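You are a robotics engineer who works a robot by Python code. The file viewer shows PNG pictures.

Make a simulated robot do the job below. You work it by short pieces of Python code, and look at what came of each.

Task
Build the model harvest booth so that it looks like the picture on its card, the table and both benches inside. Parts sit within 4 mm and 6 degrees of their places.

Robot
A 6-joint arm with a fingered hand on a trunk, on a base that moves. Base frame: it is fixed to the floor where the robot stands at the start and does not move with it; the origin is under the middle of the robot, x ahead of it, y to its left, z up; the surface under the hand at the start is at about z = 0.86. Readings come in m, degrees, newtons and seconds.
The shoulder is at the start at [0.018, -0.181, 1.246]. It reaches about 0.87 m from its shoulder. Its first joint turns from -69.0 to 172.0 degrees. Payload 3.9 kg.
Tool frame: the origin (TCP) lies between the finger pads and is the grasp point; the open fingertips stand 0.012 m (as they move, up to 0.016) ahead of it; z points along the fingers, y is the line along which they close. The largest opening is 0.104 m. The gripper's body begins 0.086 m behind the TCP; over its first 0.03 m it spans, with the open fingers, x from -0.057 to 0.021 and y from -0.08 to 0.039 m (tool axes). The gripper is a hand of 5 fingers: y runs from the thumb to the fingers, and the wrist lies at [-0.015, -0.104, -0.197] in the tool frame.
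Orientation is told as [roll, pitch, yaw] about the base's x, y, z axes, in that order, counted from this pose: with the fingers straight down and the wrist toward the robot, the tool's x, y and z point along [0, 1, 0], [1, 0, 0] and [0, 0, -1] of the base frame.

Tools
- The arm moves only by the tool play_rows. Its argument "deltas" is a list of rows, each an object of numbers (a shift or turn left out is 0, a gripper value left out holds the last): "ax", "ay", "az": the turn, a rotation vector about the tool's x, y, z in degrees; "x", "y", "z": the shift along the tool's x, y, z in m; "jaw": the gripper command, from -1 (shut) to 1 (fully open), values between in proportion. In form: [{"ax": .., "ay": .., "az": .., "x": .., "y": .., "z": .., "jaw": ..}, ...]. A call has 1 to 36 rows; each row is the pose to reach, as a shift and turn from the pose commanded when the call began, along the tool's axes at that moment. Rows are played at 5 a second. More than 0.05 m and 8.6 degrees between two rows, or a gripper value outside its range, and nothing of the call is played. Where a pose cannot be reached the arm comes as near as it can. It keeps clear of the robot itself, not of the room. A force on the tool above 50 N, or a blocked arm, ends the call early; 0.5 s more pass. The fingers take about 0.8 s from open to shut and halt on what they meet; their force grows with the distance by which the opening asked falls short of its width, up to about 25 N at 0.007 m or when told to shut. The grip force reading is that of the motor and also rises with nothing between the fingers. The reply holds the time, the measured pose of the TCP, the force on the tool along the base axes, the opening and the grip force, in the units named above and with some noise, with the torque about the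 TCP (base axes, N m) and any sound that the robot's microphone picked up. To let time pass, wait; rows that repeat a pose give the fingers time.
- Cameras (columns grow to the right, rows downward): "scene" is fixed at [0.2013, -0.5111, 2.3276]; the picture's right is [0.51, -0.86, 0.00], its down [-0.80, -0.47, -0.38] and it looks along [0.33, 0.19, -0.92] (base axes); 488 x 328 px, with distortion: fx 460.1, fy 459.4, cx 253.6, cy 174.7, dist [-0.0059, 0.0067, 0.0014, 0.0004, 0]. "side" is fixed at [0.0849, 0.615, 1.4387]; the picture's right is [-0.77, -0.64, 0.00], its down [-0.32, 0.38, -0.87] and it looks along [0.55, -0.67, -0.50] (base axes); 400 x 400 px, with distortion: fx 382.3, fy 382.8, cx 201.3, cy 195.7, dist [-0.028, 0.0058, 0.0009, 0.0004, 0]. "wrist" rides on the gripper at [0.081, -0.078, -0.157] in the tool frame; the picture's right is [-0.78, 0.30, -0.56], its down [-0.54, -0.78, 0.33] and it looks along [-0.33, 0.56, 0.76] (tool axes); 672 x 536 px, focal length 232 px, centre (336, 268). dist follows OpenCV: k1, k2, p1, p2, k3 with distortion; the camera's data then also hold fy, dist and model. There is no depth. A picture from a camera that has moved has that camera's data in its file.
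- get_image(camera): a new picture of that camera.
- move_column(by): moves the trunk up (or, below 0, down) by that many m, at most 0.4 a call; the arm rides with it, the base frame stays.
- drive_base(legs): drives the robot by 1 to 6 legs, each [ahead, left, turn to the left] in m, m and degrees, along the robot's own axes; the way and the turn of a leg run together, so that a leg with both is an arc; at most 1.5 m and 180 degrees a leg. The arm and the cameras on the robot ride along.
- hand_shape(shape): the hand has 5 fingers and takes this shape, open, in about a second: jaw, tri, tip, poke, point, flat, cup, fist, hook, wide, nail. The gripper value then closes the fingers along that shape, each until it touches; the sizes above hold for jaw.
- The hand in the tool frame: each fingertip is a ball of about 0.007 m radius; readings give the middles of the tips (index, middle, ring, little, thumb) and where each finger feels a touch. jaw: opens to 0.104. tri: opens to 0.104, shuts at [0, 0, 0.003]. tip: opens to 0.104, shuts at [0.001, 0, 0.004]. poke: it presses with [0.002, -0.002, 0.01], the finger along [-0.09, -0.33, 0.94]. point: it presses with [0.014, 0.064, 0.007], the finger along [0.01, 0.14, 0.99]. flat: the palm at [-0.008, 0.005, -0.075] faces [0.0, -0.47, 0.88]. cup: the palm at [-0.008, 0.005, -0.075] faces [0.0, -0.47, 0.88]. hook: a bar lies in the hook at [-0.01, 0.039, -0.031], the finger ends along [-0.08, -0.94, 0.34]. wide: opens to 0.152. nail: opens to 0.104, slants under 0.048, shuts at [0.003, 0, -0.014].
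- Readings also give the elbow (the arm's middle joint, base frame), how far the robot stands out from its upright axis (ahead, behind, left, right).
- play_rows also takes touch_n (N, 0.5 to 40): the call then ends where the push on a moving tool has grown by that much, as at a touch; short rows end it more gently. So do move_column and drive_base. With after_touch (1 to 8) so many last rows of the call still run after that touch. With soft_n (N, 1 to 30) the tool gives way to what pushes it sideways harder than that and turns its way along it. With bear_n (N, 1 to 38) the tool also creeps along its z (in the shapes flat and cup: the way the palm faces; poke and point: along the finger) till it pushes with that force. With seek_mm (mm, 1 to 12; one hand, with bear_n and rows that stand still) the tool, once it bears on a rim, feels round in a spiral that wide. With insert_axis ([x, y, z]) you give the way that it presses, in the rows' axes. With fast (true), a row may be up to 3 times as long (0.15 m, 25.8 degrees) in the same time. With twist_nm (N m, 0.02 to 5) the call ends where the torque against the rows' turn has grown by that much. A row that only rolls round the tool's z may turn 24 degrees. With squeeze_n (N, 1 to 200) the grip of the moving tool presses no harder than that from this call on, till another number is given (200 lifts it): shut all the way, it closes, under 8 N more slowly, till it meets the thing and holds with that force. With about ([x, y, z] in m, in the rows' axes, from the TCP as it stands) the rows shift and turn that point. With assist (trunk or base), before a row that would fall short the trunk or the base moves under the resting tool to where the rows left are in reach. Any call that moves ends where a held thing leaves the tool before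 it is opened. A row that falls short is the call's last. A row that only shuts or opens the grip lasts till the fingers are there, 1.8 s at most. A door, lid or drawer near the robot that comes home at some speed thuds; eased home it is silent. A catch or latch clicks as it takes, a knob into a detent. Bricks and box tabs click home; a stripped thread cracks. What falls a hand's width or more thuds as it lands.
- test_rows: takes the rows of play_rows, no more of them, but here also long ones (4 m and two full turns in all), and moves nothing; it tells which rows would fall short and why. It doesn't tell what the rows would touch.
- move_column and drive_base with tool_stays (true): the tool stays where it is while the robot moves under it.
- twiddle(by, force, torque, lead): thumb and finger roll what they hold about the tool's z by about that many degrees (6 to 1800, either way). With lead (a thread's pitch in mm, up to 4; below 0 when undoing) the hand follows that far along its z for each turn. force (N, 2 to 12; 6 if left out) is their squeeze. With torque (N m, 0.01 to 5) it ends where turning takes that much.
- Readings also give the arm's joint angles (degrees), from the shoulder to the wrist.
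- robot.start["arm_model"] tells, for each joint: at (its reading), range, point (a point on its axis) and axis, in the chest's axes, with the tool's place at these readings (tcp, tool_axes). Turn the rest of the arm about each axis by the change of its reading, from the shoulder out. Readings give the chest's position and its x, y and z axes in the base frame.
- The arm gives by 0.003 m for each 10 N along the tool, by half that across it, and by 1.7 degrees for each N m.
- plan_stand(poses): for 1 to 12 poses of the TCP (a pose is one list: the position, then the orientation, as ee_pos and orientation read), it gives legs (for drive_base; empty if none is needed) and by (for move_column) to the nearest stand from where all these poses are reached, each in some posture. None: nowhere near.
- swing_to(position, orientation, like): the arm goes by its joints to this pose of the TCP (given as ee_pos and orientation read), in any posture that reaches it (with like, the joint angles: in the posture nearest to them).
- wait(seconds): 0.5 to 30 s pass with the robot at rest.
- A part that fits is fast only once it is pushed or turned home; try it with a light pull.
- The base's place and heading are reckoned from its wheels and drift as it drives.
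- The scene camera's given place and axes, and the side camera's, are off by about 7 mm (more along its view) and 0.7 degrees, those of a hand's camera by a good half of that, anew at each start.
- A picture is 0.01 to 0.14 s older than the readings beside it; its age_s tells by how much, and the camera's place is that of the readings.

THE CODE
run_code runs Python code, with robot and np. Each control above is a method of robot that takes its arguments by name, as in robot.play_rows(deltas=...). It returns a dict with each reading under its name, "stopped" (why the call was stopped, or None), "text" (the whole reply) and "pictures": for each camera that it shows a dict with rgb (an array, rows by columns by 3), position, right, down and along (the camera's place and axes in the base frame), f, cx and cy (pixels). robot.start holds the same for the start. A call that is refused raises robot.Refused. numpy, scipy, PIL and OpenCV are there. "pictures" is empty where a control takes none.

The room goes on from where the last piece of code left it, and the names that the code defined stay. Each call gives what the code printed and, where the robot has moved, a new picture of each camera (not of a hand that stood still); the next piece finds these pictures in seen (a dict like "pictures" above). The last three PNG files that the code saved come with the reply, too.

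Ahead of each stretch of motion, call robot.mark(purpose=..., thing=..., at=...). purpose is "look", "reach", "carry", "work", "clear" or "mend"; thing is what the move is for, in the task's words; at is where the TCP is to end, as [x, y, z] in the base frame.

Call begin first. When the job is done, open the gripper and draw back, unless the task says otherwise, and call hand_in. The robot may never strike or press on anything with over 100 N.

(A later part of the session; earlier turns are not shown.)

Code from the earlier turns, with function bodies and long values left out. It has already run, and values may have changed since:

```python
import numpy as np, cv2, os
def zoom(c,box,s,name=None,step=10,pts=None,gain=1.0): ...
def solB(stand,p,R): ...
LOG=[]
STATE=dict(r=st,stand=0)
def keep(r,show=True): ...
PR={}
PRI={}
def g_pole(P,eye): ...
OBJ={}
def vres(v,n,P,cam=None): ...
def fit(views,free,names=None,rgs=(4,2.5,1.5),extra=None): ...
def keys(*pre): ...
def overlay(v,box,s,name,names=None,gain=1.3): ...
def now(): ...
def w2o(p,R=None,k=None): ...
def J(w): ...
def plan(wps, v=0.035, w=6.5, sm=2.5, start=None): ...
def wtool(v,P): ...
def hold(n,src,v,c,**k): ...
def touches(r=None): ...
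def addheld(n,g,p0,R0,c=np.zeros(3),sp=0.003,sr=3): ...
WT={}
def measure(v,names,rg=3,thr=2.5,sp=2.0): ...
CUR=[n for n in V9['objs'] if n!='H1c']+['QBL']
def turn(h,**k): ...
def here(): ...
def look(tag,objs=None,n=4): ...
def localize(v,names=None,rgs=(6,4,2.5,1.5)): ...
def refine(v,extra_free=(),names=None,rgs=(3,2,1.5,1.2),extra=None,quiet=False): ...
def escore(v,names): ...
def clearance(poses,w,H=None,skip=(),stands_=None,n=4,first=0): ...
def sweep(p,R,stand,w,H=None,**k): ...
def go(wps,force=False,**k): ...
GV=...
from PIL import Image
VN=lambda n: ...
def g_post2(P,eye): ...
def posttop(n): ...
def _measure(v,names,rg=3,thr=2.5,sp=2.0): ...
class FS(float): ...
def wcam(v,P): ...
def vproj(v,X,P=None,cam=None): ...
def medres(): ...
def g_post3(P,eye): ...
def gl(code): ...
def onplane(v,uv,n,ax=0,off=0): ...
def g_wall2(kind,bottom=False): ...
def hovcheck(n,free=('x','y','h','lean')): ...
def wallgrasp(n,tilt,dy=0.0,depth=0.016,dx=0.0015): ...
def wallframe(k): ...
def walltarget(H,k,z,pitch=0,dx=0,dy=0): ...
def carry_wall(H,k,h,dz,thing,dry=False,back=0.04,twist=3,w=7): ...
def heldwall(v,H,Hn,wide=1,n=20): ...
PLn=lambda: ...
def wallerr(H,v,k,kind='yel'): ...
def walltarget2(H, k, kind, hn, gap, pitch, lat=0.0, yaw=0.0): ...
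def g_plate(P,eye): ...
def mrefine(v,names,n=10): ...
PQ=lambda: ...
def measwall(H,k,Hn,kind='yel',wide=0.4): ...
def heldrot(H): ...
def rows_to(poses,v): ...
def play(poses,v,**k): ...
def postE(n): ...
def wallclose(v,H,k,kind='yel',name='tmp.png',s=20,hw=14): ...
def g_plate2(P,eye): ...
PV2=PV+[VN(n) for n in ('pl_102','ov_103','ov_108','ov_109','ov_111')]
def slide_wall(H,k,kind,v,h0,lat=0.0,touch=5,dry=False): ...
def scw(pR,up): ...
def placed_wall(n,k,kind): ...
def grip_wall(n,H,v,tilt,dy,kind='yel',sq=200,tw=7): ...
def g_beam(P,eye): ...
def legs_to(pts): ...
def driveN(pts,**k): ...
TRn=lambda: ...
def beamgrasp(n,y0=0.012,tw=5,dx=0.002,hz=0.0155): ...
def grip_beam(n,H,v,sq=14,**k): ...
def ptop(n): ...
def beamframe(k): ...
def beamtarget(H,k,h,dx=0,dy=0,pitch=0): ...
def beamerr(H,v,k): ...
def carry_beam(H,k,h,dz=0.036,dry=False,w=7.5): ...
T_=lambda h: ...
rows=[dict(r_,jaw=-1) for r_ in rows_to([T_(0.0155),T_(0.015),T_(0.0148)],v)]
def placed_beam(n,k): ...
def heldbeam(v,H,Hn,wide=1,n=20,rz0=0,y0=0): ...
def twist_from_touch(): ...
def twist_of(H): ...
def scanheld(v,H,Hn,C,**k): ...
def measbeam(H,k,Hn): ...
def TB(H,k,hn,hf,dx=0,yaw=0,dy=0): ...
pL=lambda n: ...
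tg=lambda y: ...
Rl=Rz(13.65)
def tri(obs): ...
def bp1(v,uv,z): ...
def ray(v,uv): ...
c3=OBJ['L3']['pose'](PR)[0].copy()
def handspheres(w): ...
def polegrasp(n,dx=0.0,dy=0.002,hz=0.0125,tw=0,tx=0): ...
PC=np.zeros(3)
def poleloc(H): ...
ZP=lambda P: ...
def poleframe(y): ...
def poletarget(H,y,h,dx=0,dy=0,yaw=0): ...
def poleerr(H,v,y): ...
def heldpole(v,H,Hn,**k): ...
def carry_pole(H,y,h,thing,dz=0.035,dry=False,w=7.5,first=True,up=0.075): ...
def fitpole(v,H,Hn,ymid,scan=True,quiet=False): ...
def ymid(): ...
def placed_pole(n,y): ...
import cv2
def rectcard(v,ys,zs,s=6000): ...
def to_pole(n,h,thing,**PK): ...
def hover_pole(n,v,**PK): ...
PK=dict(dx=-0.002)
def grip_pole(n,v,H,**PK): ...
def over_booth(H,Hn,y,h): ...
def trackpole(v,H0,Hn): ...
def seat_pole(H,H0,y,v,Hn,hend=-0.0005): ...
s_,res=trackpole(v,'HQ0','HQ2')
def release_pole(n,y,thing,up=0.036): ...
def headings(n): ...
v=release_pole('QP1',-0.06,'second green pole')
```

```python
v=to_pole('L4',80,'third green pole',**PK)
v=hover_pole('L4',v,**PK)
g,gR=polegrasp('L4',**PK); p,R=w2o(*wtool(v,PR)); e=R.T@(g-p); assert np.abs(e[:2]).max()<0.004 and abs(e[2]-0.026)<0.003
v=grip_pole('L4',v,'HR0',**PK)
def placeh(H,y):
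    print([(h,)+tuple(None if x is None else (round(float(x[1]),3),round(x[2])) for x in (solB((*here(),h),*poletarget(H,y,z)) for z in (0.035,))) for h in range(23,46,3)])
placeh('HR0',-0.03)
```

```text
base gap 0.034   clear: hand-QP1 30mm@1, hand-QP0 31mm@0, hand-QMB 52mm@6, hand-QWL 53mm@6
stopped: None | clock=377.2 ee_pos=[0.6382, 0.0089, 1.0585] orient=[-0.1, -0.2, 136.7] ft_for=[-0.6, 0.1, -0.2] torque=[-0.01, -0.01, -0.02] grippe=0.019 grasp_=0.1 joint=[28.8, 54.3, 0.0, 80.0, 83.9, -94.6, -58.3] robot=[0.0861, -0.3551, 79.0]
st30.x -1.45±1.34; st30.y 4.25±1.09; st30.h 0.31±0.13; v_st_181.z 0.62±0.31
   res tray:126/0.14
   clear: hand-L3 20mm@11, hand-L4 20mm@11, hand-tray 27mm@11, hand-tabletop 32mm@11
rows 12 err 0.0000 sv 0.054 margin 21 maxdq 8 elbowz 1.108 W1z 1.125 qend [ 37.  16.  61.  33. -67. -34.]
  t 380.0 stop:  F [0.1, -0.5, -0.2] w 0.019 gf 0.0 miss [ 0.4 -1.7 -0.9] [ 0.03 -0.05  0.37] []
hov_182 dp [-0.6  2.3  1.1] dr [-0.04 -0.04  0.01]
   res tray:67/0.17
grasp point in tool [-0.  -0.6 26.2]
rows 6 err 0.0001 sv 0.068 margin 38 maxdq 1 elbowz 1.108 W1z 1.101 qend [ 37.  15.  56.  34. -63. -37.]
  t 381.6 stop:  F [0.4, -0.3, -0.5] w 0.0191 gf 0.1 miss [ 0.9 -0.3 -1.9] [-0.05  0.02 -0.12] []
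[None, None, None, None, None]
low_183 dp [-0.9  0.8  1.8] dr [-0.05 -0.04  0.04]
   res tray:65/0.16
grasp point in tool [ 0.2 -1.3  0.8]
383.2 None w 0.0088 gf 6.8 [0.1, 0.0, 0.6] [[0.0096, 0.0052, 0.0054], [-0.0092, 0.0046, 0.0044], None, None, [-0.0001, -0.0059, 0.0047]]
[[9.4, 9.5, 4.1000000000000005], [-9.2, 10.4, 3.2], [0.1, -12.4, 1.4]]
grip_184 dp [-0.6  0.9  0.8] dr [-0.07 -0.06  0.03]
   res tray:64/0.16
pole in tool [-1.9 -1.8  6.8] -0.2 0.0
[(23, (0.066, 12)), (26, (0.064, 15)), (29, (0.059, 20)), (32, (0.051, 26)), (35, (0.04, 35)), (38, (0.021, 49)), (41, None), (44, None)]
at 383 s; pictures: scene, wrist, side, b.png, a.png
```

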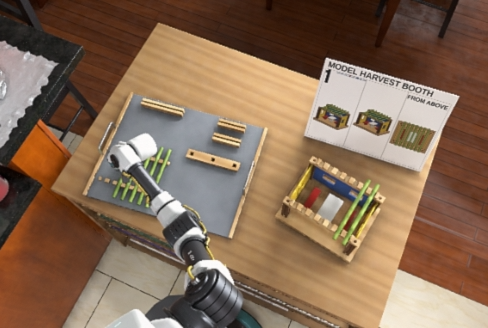

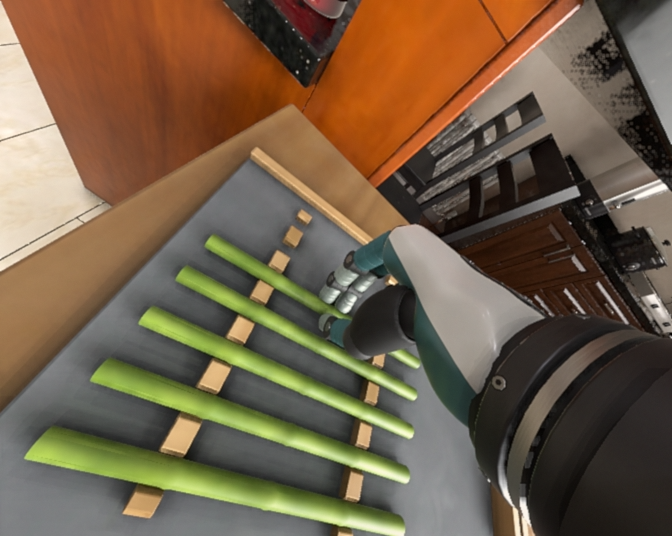

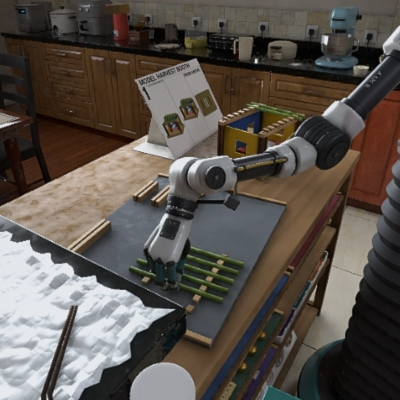

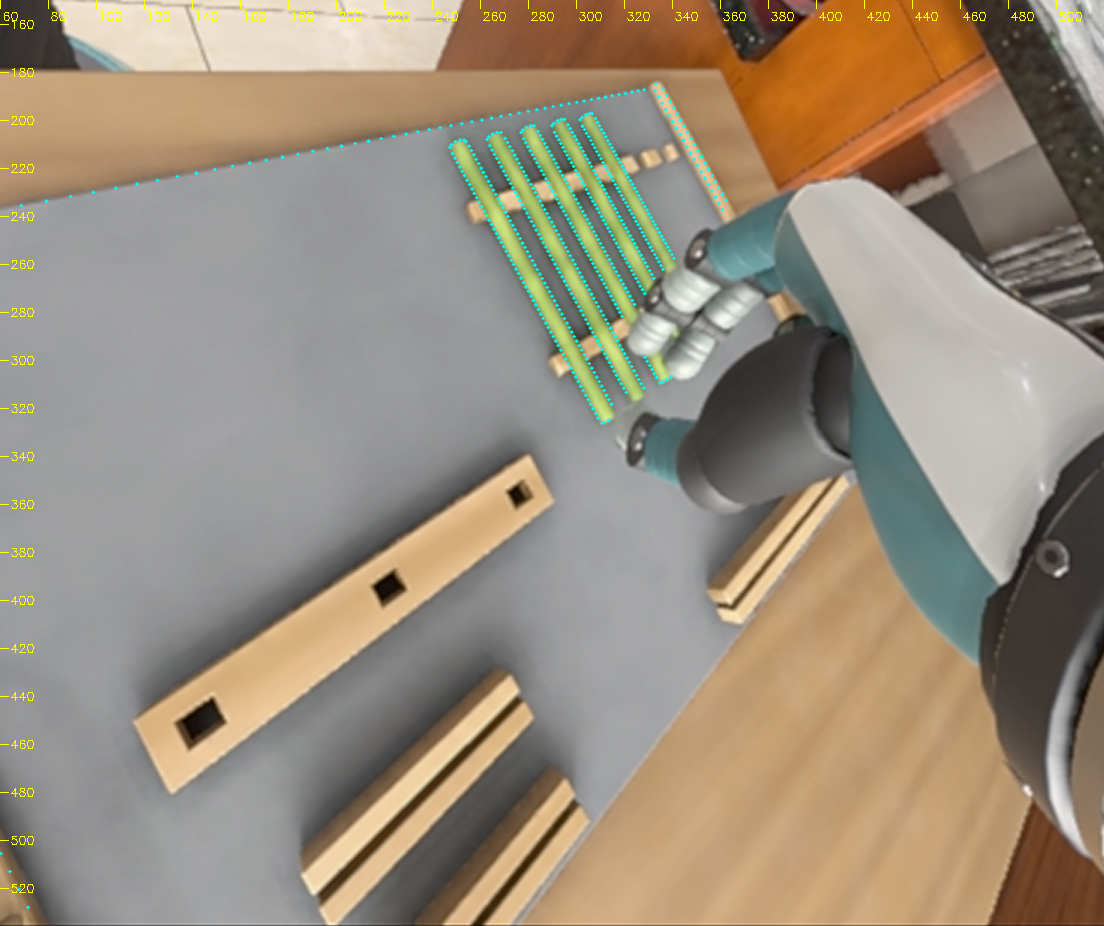

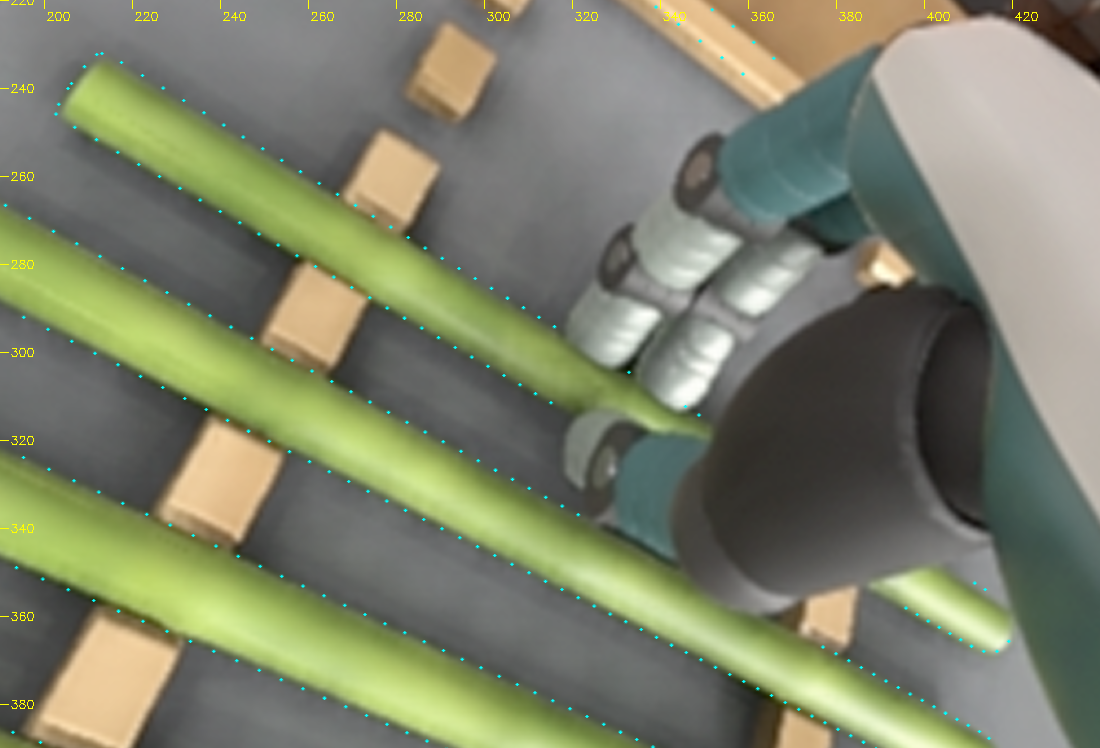

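```python
def over_booth(H0,Hn,y,h):
    p0,R0=now(); a=sweep(p0,R0,(*here(),h),0.01,H0); assert a>0.012
    r=turn(h); T=touches(); assert r['stopped'] is None and T[4] is not None
    v=look('st',CUR+[H0]); localize(v,PLn(),rgs=(10,7,4,2.5,1.5)); mrefine(v,PQ(),n=6); s_,res=trackpole(v,H0,Hn); c,o=poleerr(Hn,v,y); overlay(v,(130,120,480,450),3.2,'a.png'); assert s_>3.8 and res<0.6; return v
def lift_pole(H0,Hn,y,h,thing):
    PR[H0+'.z']=0.0007
    u=carry_pole(H0,y,h,thing,up=0.06); s_,res=trackpole(u,H0,Hn); a,tw,pt=poleloc(Hn); T=touches()
    assert s_>3.3 and abs(tw)<5 and a[1]>-0.0045 and np.mean([T[i][2] for i in (0,1,4)])<0.0065
    return u
u=lift_pole('HR0','HR1',-0.03,29,'third green pole')
v=over_booth('HR0','HR2',-0.03,29)
```

```text
clear: held-L3 49mm@4, hand-L3 50mm@4, held-blocks 51mm@4, held-L2 52mm@4
   base gap 0.028   clear: held-QMF 28mm@23, held-QMB 28mm@23, hand-QP1 31mm@24, held-QP1 34mm@24
rows 12 err 0.0001 sv 0.057 margin 20 maxdq 8 elbowz 1.104 W1z 1.101 qend [ 30.  51.  82.  81. -95. -56.]
   test: every row is in reach
rows 12 err 0.0001 sv 0.057 margin 20 maxdq 8 elbowz 1.104 W1z 1.101 qend [ 30.  51.  82.  81. -95. -56.]
  t 384.6 stop: stopped in row 5: the held thing left the tool; the commanded pose is  F [0.1, 0.4, 1.0] w 0.0034 gf 7.0 miss [ -99.6  156.3 -159.9] [ -0.17  -0.08 -33.79] []
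[None, None, None, None, None]
Traceback (most recent call last):
  File "code243", line 10, in <module>
    u=lift_pole('HR0','HR1',-0.03,29,'third green pole')
  File "code243", line 7, in lift_pole
    u=carry_pole(H0,y,h,thing,up=0.06); s_,res=trackpole(u,H0,Hn); a,tw,pt=poleloc(Hn); T=touches()
  File "code229", line 14, in carry_pole
    r=go(wps,w=w); T=touches(); print(T); assert r['stopped'] is None and T[4] is not None
                                                 ^^^^^^^^^^^^^^^^^^^^^^^^^^^^^^^^^^^^^^^^^
AssertionError
at 385 s; pictures: scene, wrist, side
```

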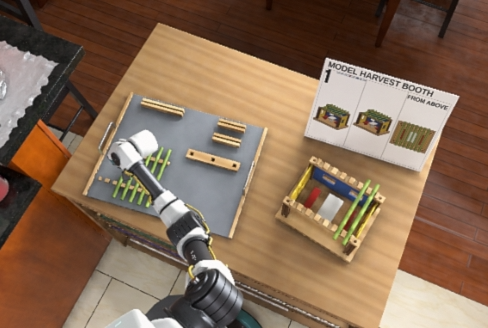

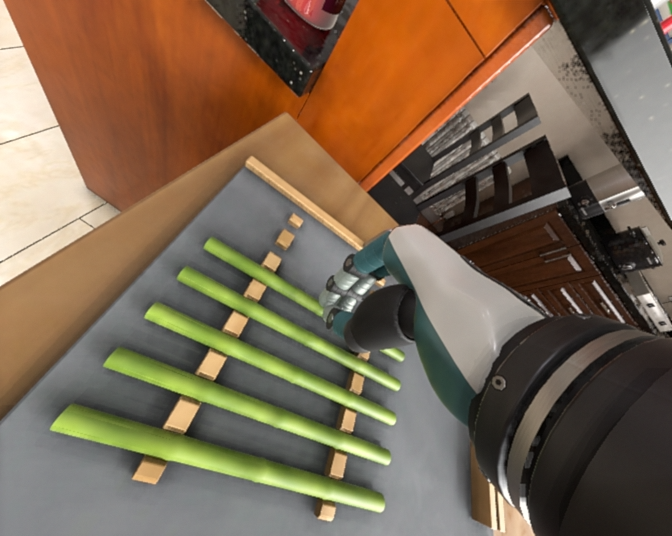

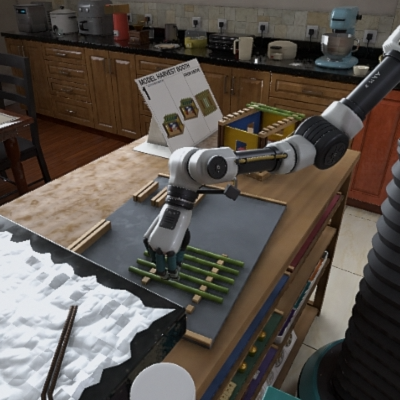

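```python
CUR.insert(CUR.index('L3')+1,'L4')
v=look('drop'); refine(v,names=[n for n in TRn() if n!='L4']); refine(v,extra_free=keys('L4'),names=TRn()); overlay(v,(160,220,440,400),4,'a.png',gain=1.3)
p,R=wtool(v,PR); print('TCP over tray',(p[2]-0.868)*1e3, ((OBJ['L4']['pose'](PR)[0]-c3)@Rl*1e3).round(1), (np.array(STATE['r']['fingertips'])[[0,1,4]]*1e3).tolist())
for r_ in LOG:
    T=touches(r_) if 'text' in r_ else [None]
    if any(t is not None and t[2]>0.0075 for t in T): print(r_['clock'],r_['ee_pos'],r_['orientation'],r_['ft_force'],r_['gripper_width'],T,(np.array(r_['fingertips'])[[0,1,4]]*1e3).tolist())
print([ (r_['clock'],r_['ee_pos'][2],r_['ft_force'][2],r_['gripper_width']) for r_ in LOG if 340<r_['clock'] and r_['ee_pos'][2]<0.89])
print(STATE['r']['text'])
```

```text
drop_185 dp [0.2 1.  0.5] dr [-0.04 -0.04 -0.02]
   res tray:69/0.15
drop_185 dp [0.3 1.  0.5] dr [-0.04 -0.04 -0.02]
L4.x 510.84±0.80; L4.y 187.95±0.44; L4.h 13.63±0.30
   res tray:69/0.16
TCP over tray 31.797491177140703 [ 0.9 29.9  5.9] [[7.5, 5.8, 2.5], [-8.4, 6.4, 1.1], [0.2, -3.6, 1.4]]
13.5 [0.5203, -0.0149, 0.8819] [-14.7, -0.2, 102.9] [-0.2, 0.3, 2.2] 0.0364 [[0.0102, 0.0237, 0.0119], None, None, None, None] [[5.4, 22.9, 2.7], [-10.8, 26.0, 3.4], [1.0, -19.900000000000002, 2.0]]
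14.2 [0.5208, -0.0154, 0.8824] [-14.8, -0.2, 102.9] [0.0, -0.8, 2.3] 0.0425 [[0.0101, 0.0306, 0.0117], None, None, None, None] [[6.4, 29.5, 4.2], [-10.8, 27.799999999999997, 4.5], [-0.2, -29.1, 3.7]]
50.6 [0.5255, -0.0508, 1.045] [75.6, -2.0, 55.3] [-0.8, -0.4, -0.5] 0.0121 [[0.0081, 0.0076, 0.0035], [-0.0096, 0.0083, 0.0024], [-0.0269, 0.0091, 0.008], None, [-0.0001, -0.0128, 0.0026]] [[7.5, 11.9, 5.0], [-10.5, 14.0, 3.4], [0.1, -17.4, 2.7]]
55.7 [0.791, -0.618, 0.9825] [64.3, -7.2, -7.7] [0.1, 0.6, -0.7] 0.0126 [[0.006, 0.0087, 0.0027], [-0.0121, 0.0087, 0.0029], [-0.027, 0.009, 0.0076], None, [-0.0018, -0.0133, 0.0009]] [[5.3, 10.8, 3.8], [-11.6, 13.6, 2.6], [-1.7, -18.4, 2.4]]
[(340.9, 0.8803, 0.5, 0.0181), (342.5, 0.8801, 2.9, 0.009), (362.2, 0.8803, 0.0, 0.0196), (363.9, 0.8796, 2.6, 0.01), (381.6, 0.8808, -0.5, 0.0191), (383.2, 0.8795, 0.6, 0.0088)]
clock: 384.6
ee_pos: [0.5156, 0.179, 0.8989]
orientation: [0.0, 0.1, 103.1]
ft_force: [0.1, 0.4, 1.0]
torque: [-0.01, 0.0, -0.01]
gripper_width: 0.0034
grasp_force: 7.0
shape: tri
fingertips: [[0.0075, 0.0058, 0.0025], [-0.0084, 0.0064, 0.0011], [-0.0248, -0.0053, -0.0645], [-0.0371, -0.0062, -0.0689], [0.0002, -0.0036, 0.0014]]
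joint angles: [35.2, 16.2, 0.0, 62.3, 33.2, -67.0, -34.3]
elbow: [0.3905, -0.1908, 1.1047]
joints allow a turn about the tool's z of: [110.0, -30.0]
trunk travel left (down, up): [-0.45, 0.008]
robot x, y, heading: [0.0861, -0.3552, 79.0]
stands out: [0.656, 0.312, 0.295, 0.43]
chest position: [0.0802, -0.3793, 1.3453]
chest axes: [[0.1892, 0.9819, -0.0022], [-0.9819, 0.1892, 0.0026], [0.003, 0.0017, 1.0]]
stopped in row 5: the held thing left the tool; the commanded pose is now the measured one
at 385 s; pictures: a.png
```

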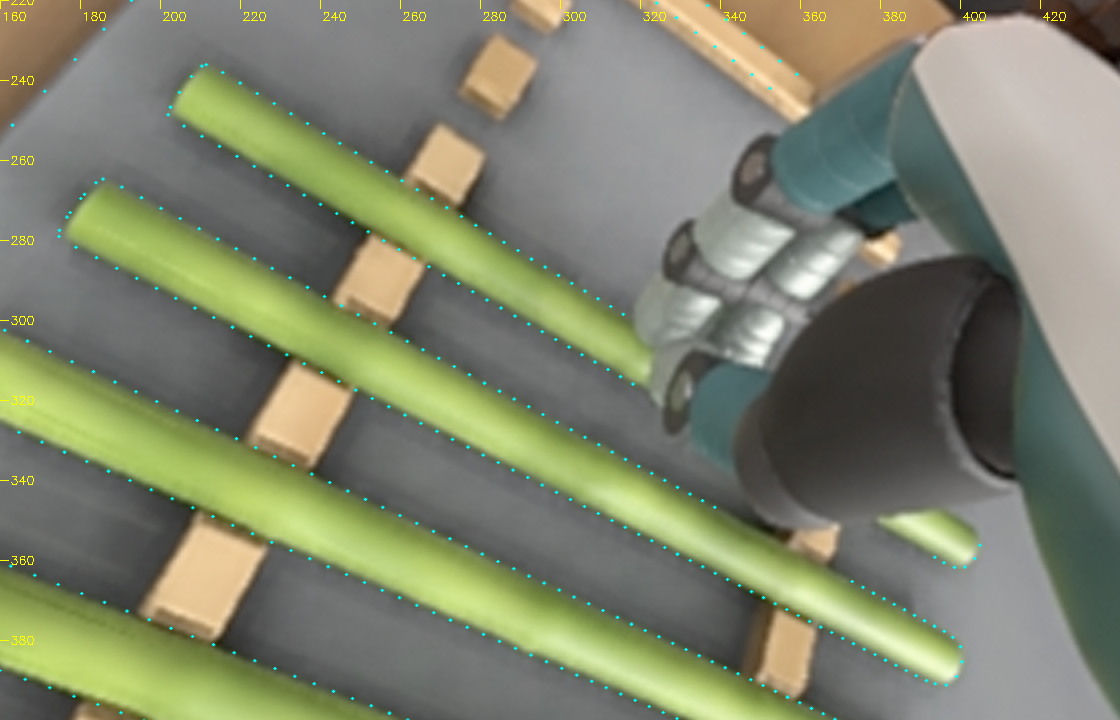

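```python
def grip_pole(n,v,H,pre=(),hz=0.0101,**PK):
    g,gR=polegrasp(n,hz=0.013,**PK); p0,R0=w2o(*wtool(v,PR))
    r=go(([(g+[0,0,0.016],gR,0.006)] if p0[2]-g[2]>0.02 else [])+[(g,gR,0.0045)],sm=1,view=v,touch_n=3,pre=pre); print(touches()); assert r['stopped'] is None
    v=look('low'); refine(v,names=TRn()); GV.append(v); p,R=w2o(*wtool(v,PR)); e=R.T@(polegrasp(n,hz=hz,**dict(PK,dy=0.0012))[0]-p); print('grasp point in tool',(e*1e3).round(1))
    assert abs(e[1])<0.003 and 0.0005<e[2]<0.005
    c=dict(z=float(e[2]),y=float(e[1]))
    r=keep(robot.play_rows(deltas=[dict(z=c['z']-0.0012,y=c['y']*0.7),dict(c,jaw=-1),dict(c,jaw=-1)],squeeze_n=7),False); STATE['pred']=None; T=touches()
    print(r['clock'],r['stopped'],'w',r['gripper_width'],'gf',r['grasp_force'],r['ft_force'],T); print((np.array(r['fingertips'])[[0,1,4]]*1e3).round(1).tolist())
    CUR.remove(n); v=look('grip'); refine(v,names=TRn()); hold(H,n,v,PC); a,tw,pt=poleloc(H); print('pole in tool',(a*1e3).round(1),round(tw,1),round(pt,1)); v['objs'].append(H)
    overlay(v,(190,220,440,390),4.4,'a.png',gain=1.3); Image.fromarray(zoom(v,(305,280,365,340),12,gain=1.4)).save('b.png'); return v
robot.mark(purpose='mend',thing='third green pole',at=polegrasp('L4',**PK)[0].tolist())
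v=grip_pole('L4',v,'HR0',pre=[dict(jaw=J(0.018))],**PK)
```

```text
rows 6 err 0.0001 sv 0.067 margin 38 maxdq 1 elbowz 1.106 W1z 1.101 qend [ 37.  15.  56.  34. -63. -37.]
  t 386.7 stop:  F [0.2, 0.1, -0.7] w 0.0178 gf 0.2 miss [-0.4 -2.  -1.6] [-0.22 -0.05 -0.14] []
[None, None, None, None, None]
low_186 dp [-0.1  1.9  1.7] dr [-0.05 -0.03  0.05]
   res tray:67/0.17
grasp point in tool [-0.6 -0.8  3. ]
387.7 None w 0.0095 gf 6.6 [-1.1, 0.4, 6.8] [[0.0093, 0.0051, 0.0051], [-0.0101, 0.0069, 0.0077], None, None, [0.0034, -0.0112, 0.0091]]
[[9.5, 11.0, 4.3], [-9.0, 10.1, 4.0], [1.6, -11.5, 3.4]]
grip_187 dp [-0.3  1.7  1.8] dr [-0.05 -0.03  0.04]
   res tray:67/0.15
pole in tool [-2.4 -1.7  7. ] -0.1 -0.1
at 388 s; pictures: scene, wrist, side, a.png, b.png
```

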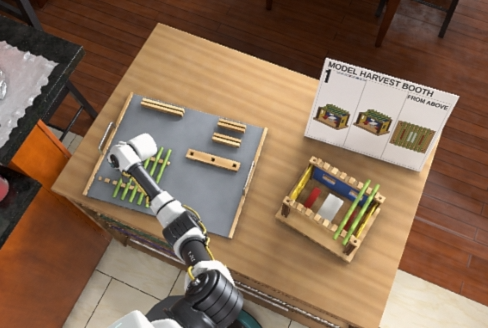

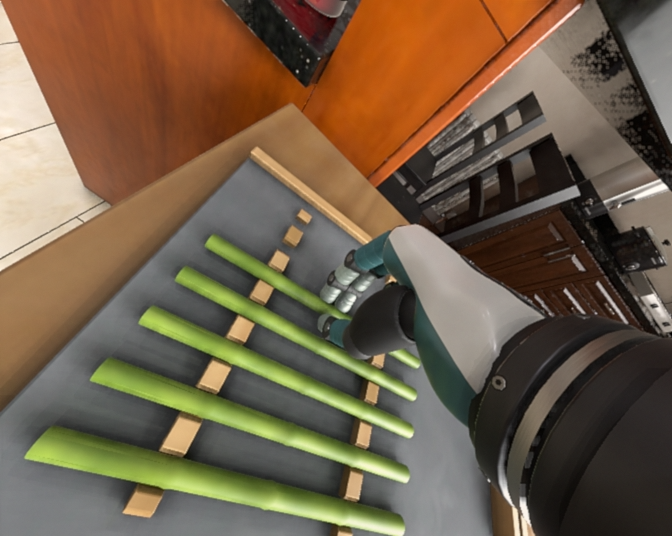

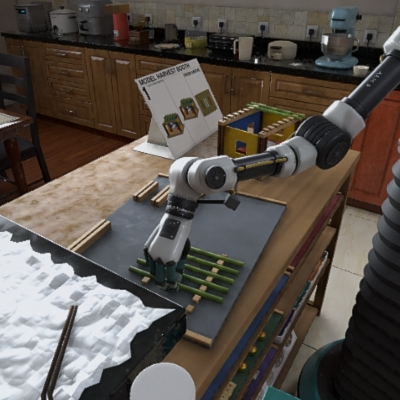

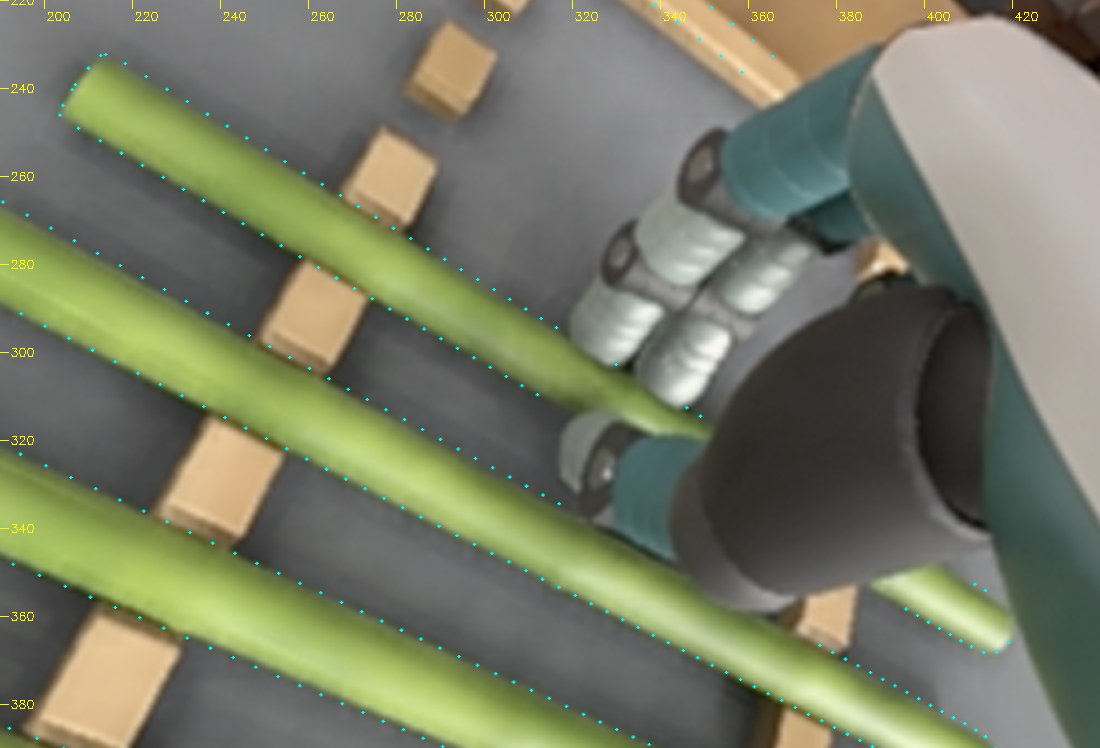

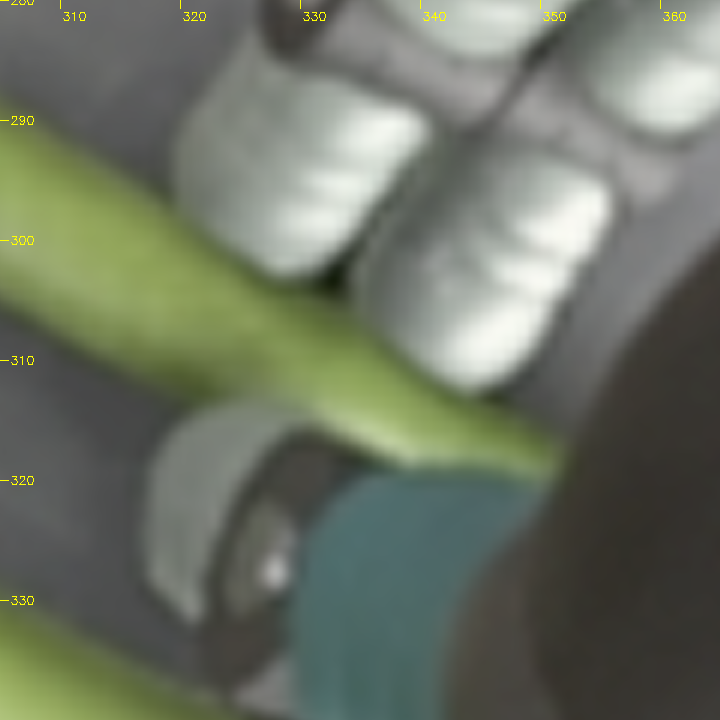

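```python
robot.mark(purpose='carry',thing='third green pole',at=poletarget('HR0',-0.03,0)[0].tolist())
r=keep(robot.play_rows(deltas=[dict(z=-z) for z in (0.0012,0.0022,0.003,0.006,0.011,0.017)]),False); STATE['pred']=None
print(r['clock'],r['stopped'],'w',r['gripper_width'],'gf',r['grasp_force'],r['ft_force'],touches()); print((np.array(r['fingertips'])[[0,1,4]]*1e3).round(1).tolist())
u=look('up',CUR+['HR0']); trackpole(u,'HR0','HR1'); 
Image.fromarray(np.hstack([zoom(x,(305,280,365,340),9,gain=1.4) for x in (VN('up_168'),u)])).save('b.png')
```

```text
389.4 None w 0.0083 gf 6.6 [0.0, 0.7, 0.2] [[0.0086, 0.0053, 0.0043], [-0.0091, 0.0046, 0.0045], None, None, [-0.0001, -0.006, 0.0048]]
[[8.1, 9.8, 3.7], [-9.2, 10.3, 4.0], [-0.2, -10.9, 2.4]]
   up_188 score 5.33 pole in tool [-2.9 -3.   7.1] twist 0.25 pitch -0.08 d 11.84 res 0.14 ymid -1.7
at 389 s; pictures: scene, wrist, side, tmp.png, b.png
```

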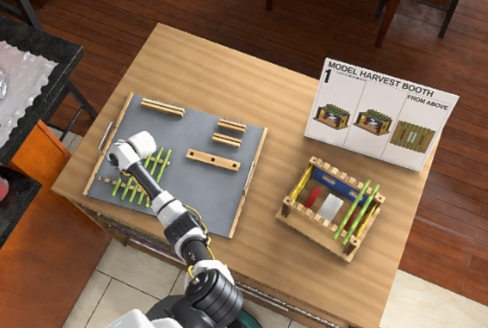

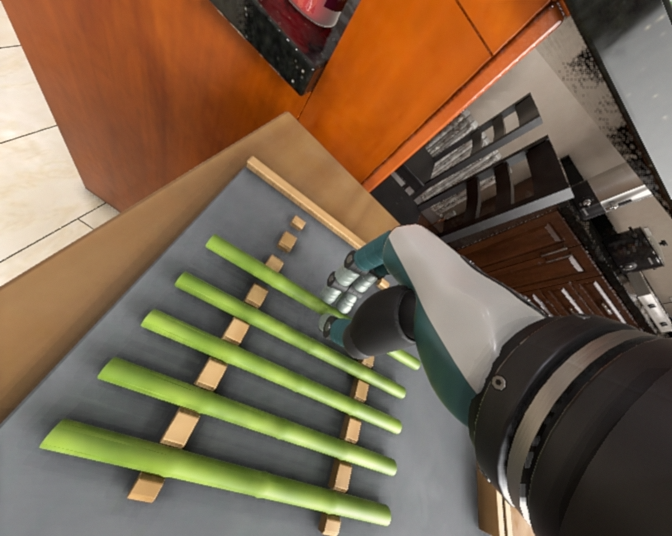

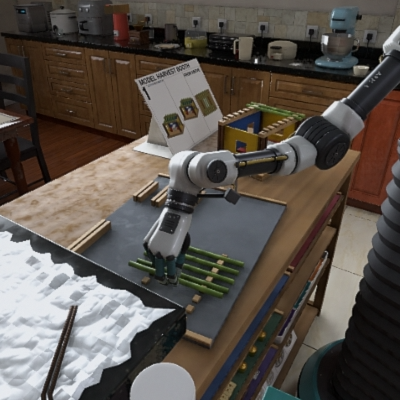

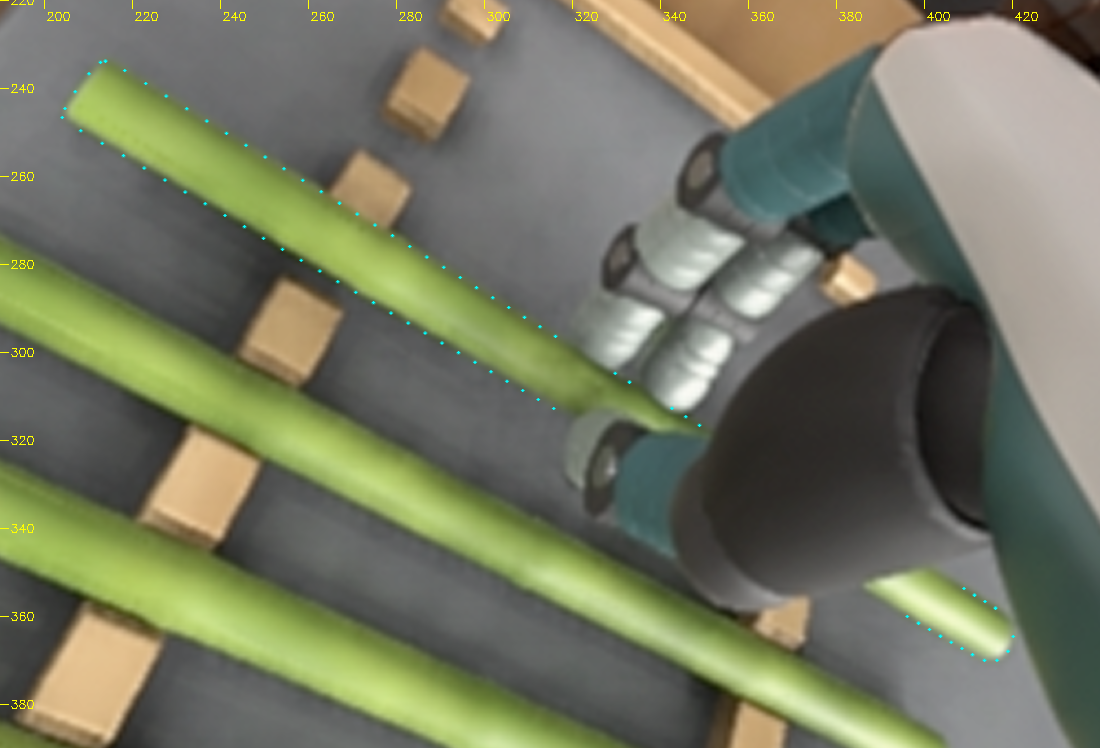

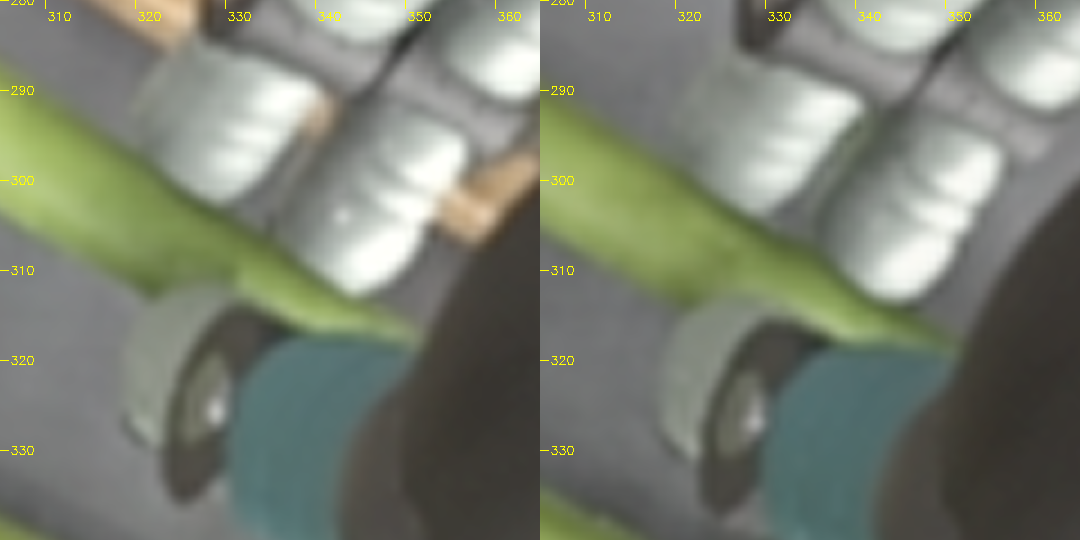

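```python
def lift_pole(H0,Hn,y,h,thing,first=False):
    u=carry_pole(H0,y,h,thing,up=0.06,first=first); s_,res=trackpole(u,H0,Hn); a,tw,pt=poleloc(Hn); T=touches(); print((np.array(STATE['r']['fingertips'])[[0,1,4]]*1e3).round(1).tolist())
    assert s_>3.3 and abs(tw)<5 and a[1]>-0.005 and np.mean([T[i][2] for i in (0,1,4)])<0.0065
    return u
u=lift_pole('HR0','HR1',-0.03,29,'third green pole')
v=over_booth('HR0','HR2',-0.03,29)
```

```text
clear: held-L3 29mm@1, hand-L3 29mm@1, held-blocks 30mm@1, hand-tray 38mm@1
   base gap 0.028   clear: held-QMF 28mm@23, held-QMB 28mm@23, hand-QP1 31mm@24, held-QP1 34mm@24
rows 10 err 0.0001 sv 0.057 margin 20 maxdq 8 elbowz 1.104 W1z 1.119 qend [ 29.  51.  82.  81. -95. -56.]
   test: every row is in reach
rows 10 err 0.0001 sv 0.057 margin 20 maxdq 8 elbowz 1.104 W1z 1.119 qend [ 29.  51.  82.  81. -95. -56.]
  t 391.8 stop:  F [1.0, 0.6, 0.0] w 0.0082 gf 6.8 miss [ 0.8 -1.9  2. ] [ 0.29 -0.09 -0.07] []
[[0.0086, 0.0048, 0.005], [-0.0095, 0.0046, 0.0048], None, None, [0.0001, -0.0065, 0.0055]]
   car_189 score 4.63 pole in tool [-3.  -3.5  7.1] twist 0.56 pitch -0.03 d 11.79 res 0.28 ymid -1.9
[[8.1, 9.8, 3.7], [-9.2, 10.3, 4.0], [-0.2, -10.9, 2.4]]
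   base gap 0.028   clear: held-QMF 30mm@23, held-QMB 31mm@24, hand-QP1 32mm@24, held-QP1 35mm@24
stopped: stopped in leg 1: the held thing left the tool; the commanded pose is now the measured one | clock=396.0 ee_pos=[0.7115, -0.5181, 1.0579] orient=[-0.3, 0.0, 87.8] ft_for=[-0.5, 0.4, -0.5] torque=[0.01, 0.03, 0.01] grippe=0.0003 grasp_=6.8 joint=[29.3, 51.4, 0.0, 83.0, 81.4, -95.5, -55.6] robot=[0.0817, -0.3544, 29.4]
    stopped in leg 1: the held thing left the tool; the commanded pose is now the measured one
Traceback (most recent call last):
  File "code247", line 6, in <module>
    v=over_booth('HR0','HR2',-0.03,29)
  File "code243", line 3, in over_booth
    r=turn(h); T=touches(); assert r['stopped'] is None and T[4] is not None
                                   ^^^^^^^^^^^^^^^^^^^^^^^^^^^^^^^^^^^^^^^^^
AssertionError
at 396 s; pictures: scene, wrist, side, tmp.png
```

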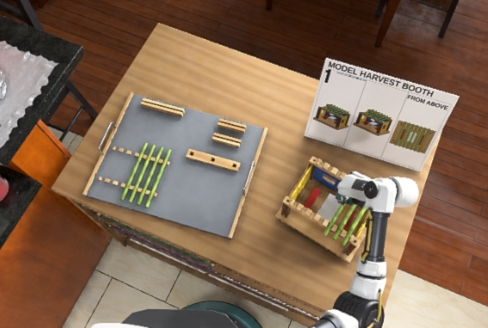

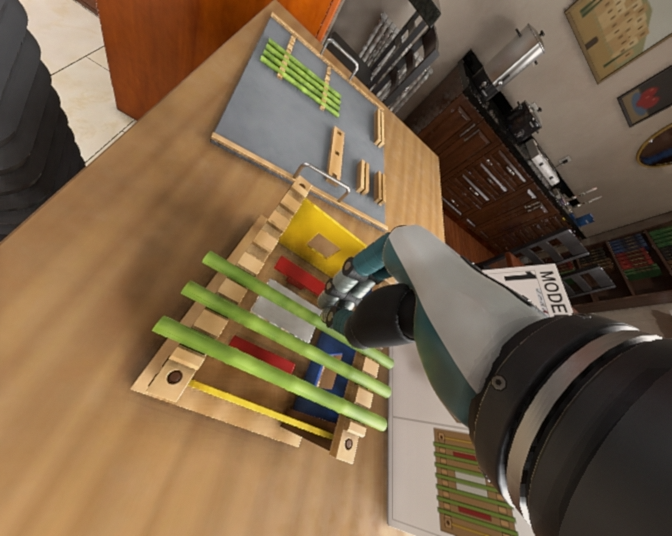

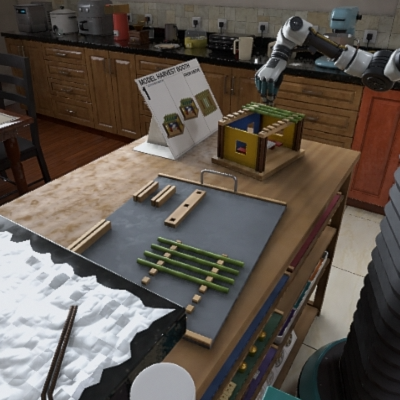

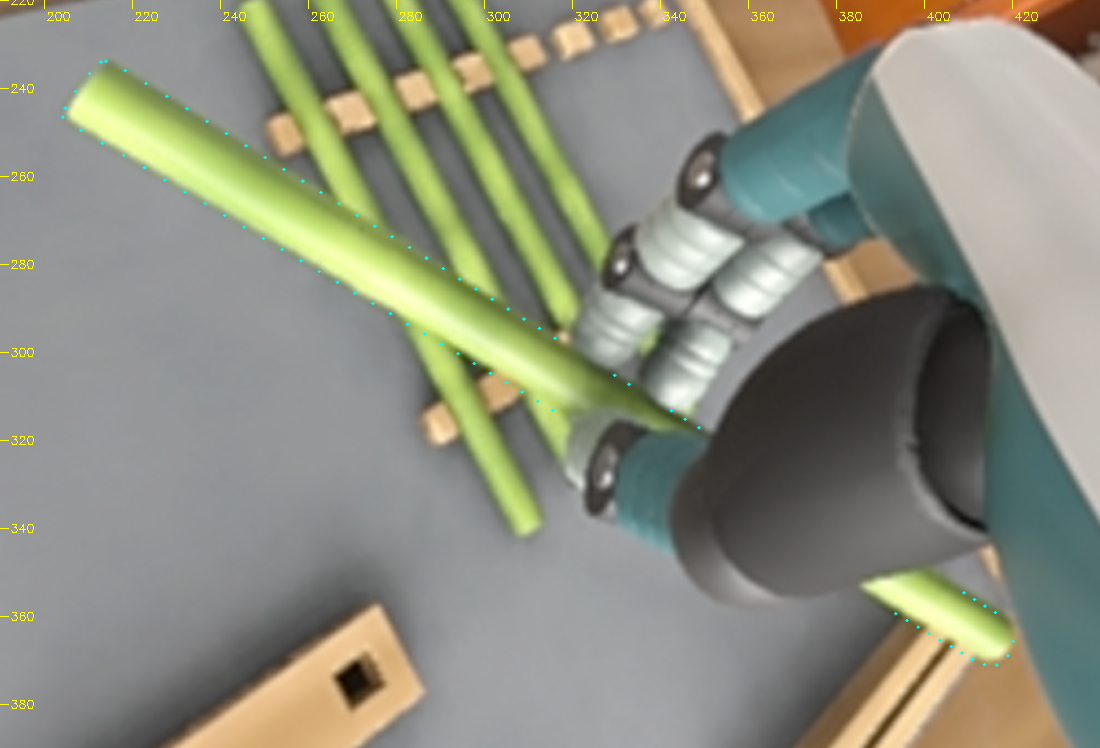

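```python
print(STATE['r']['text'][-400:])
placed_pole('QP2',-0.03); PRI['QP2.x']=(0,0.01)
v=look('fell'); localize(v,[n for n in PLn() if n[:2]!='QP'],rgs=(10,7,4,2.5,1.5)); mrefine(v,[m for m in PQ() if m[:2]!='QP'],n=6)
Ns=[m for m in CUR if m[:2]=='QP']; d0=PR['pole.d']; PR['pole.d']=0.0118
sd=fit([v],keys(*Ns),names=Ns,rgs=(8,6,4,3,2,1.5)); PV2.append(v)
for m in Ns: print('  ',m,'along %.1f side %.1f up %.1f yaw %.1f'%(PR[m+'.x']*1e3,PR[m+'.y']*1e3,PR[m+'.z']*1e3,PR[m+'.rz']))
overlay(v,(120,160,440,480),3.5,'a.png',gain=1.3); PR['pole.d']=d0
```

```text
-95.5, -55.6]
elbow: [0.4166, -0.6677, 1.1853]
trunk travel left (down, up): [-0.45, 0.008]
robot x, y, heading: [0.0817, -0.3544, 29.4]
stands out: [0.534, 0.322, 0.296, 0.598]
chest position: [0.0592, -0.3713, 1.3459]
chest axes: [[0.8716, 0.4903, -0.0012], [-0.4903, 0.8716, 0.004], [0.003, -0.0029, 1.0]]
stopped in leg 1: the held thing left the tool; the commanded pose is now the measured one
st31.x -1.65±1.07; st31.y 4.02±1.01; st31.h 0.31±0.10; v_fell_190.z -1.38±0.07
   res plate:117/0.11 tray:291/0.44 QBR:59/0.46 QFL:14/0.45 QFR:11/1.00 QB1:76/0.28 QB2:48/0.18 QTB:112/0.63 QWR:164/0.18 QWL:143/0.16 QWB:69/0.41 QMB:133/0.28 QMF:437/0.45
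fell_190 dp [ 0.   0.1 -1.3] dr [-0.16 -0.02 -0.01]
   res plate:117/0.16 tray:291/0.67 QBR:58/0.44 QFL:14/0.44 QFR:11/0.98 QB1:69/0.22 QB2:49/0.15 QTB:113/0.62 QWR:214/0.12 QWL:140/0.17 QWB:66/0.41 QMB:132/0.28 QMF:419/0.41
   QP0 along 0.5 side -0.1 up 0.1 yaw 0.1
   QP1 along -0.2 side -0.1 up 0.1 yaw 0.0
   QP2 along -3.0 side -0.4 up -0.1 yaw -0.0
at 396 s; pictures: a.png
```

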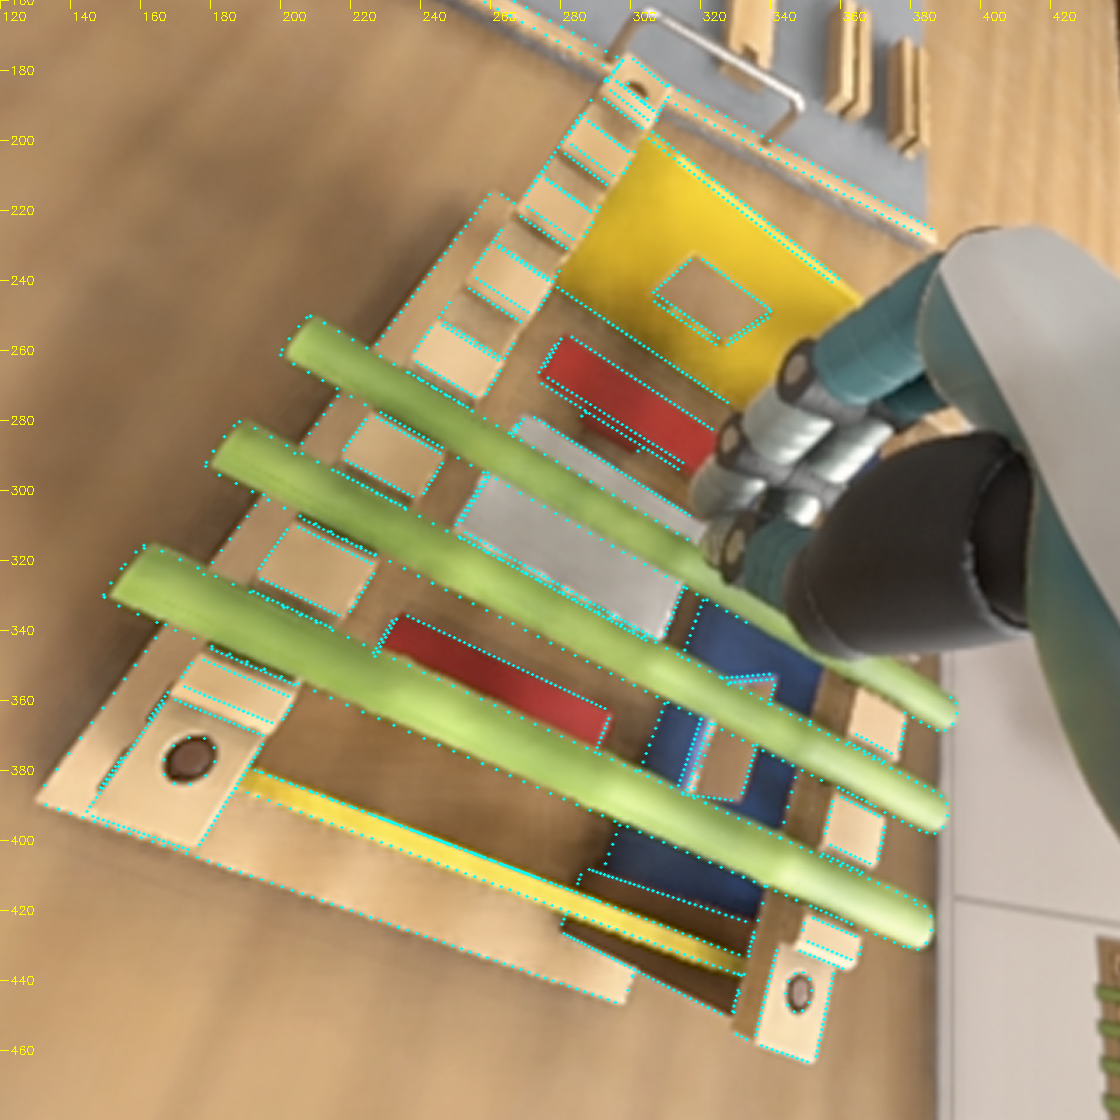

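```python
import matplotlib; matplotlib.use('Agg')
from scipy.ndimage import map_coordinates
def unwrap(v,n,s=5000,hw=0.012):
    p,R=OBJ[n]['pose'](PR); o=wcam(v,PR)[0]; e=R.T@(o-p); nn=np.array([0,-e[2],e[1]]); nn/=np.linalg.norm(nn); nn*=np.sign(nn[1])
    X,Y=np.meshgrid(np.arange(-0.118,0.118,1/s),np.arange(hw,-hw,-1/s)); P_=p+(X[...,None]*[1,0,0]+Y[...,None]*nn)@R.T
    uv=vproj(v,P_.reshape(-1,3)).reshape(*X.shape,2).astype(np.float32)
    return np.clip(cv2.remap(np.asarray(v['f32'],np.float32),uv[...,0],uv[...,1],cv2.INTER_CUBIC)*1.2,0,255).astype(np.uint8)
rows=[]
for n,vn in (('L6','st_127'),('L5','st_127'),('L4','low_166'),('L3','low_166'),('L2','low_175'),('L1','low_183'),('L0','low_183')):
    im=unwrap(VN(vn),n,4700).copy(); h_=im.shape[0]
    for y in (-0.006,0.006): im[int(round(h_/2+y*4700)),::6]=(255,0,0)
    cv2.putText(im,n,(2,14),0,0.5,(255,255,0),1); im[:8,im.shape[1]//2]=(255,0,0); rows.append(im)
Image.fromarray(np.vstack(rows)).save('a.png')
```

```text
Traceback (most recent call last):
  File "code249", line 1, in <module>
    import matplotlib; matplotlib.use('Agg')
    ^^^^^^^^^^^^^^^^^
ModuleNotFoundError: No module named 'matplotlib'
at 396 s; pictures: none, as the robot has not moved
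```

```python
def unwrap(v,n,s=5000,hw=0.012):
    p,R=OBJ[n]['pose'](PR); o=wcam(v,PR)[0]; e=R.T@(o-p); nn=np.array([0,-e[2],e[1]]); nn/=np.linalg.norm(nn); nn*=np.sign(nn[1])
    X,Y=np.meshgrid(np.arange(-0.118,0.118,1/s),np.arange(hw,-hw,-1/s)); P_=p+(X[...,None]*[1,0,0]+Y[...,None]*nn)@R.T
    uv=vproj(v,P_.reshape(-1,3)).reshape(*X.shape,2).astype(np.float32)
    return np.clip(cv2.remap(np.asarray(v['f32'],np.float32),uv[...,0],uv[...,1],cv2.INTER_CUBIC)*1.2,0,255).astype(np.uint8)
rows=[]
for n,vn in (('L6','hov_165'),('L5','low_166'),('L4','low_166'),('L3','low_166'),('L3','low_175'),('L2','low_175'),('L1','low_183'),('L0','low_183')):
    im=unwrap(VN(vn),n,4700).copy(); h_=im.shape[0]
    for y in (-0.006,0.006): im[int(round(h_/2+y*4700)),::6]=(255,0,0)
    cv2.putText(im,n,(2,14),0,0.5,(255,255,0),1); im[:8,im.shape[1]//2]=(255,0,0); rows.append(im)
Image.fromarray(np.vstack(rows)).save('a.png')
```

```text
at 396 s; pictures: a.png
```

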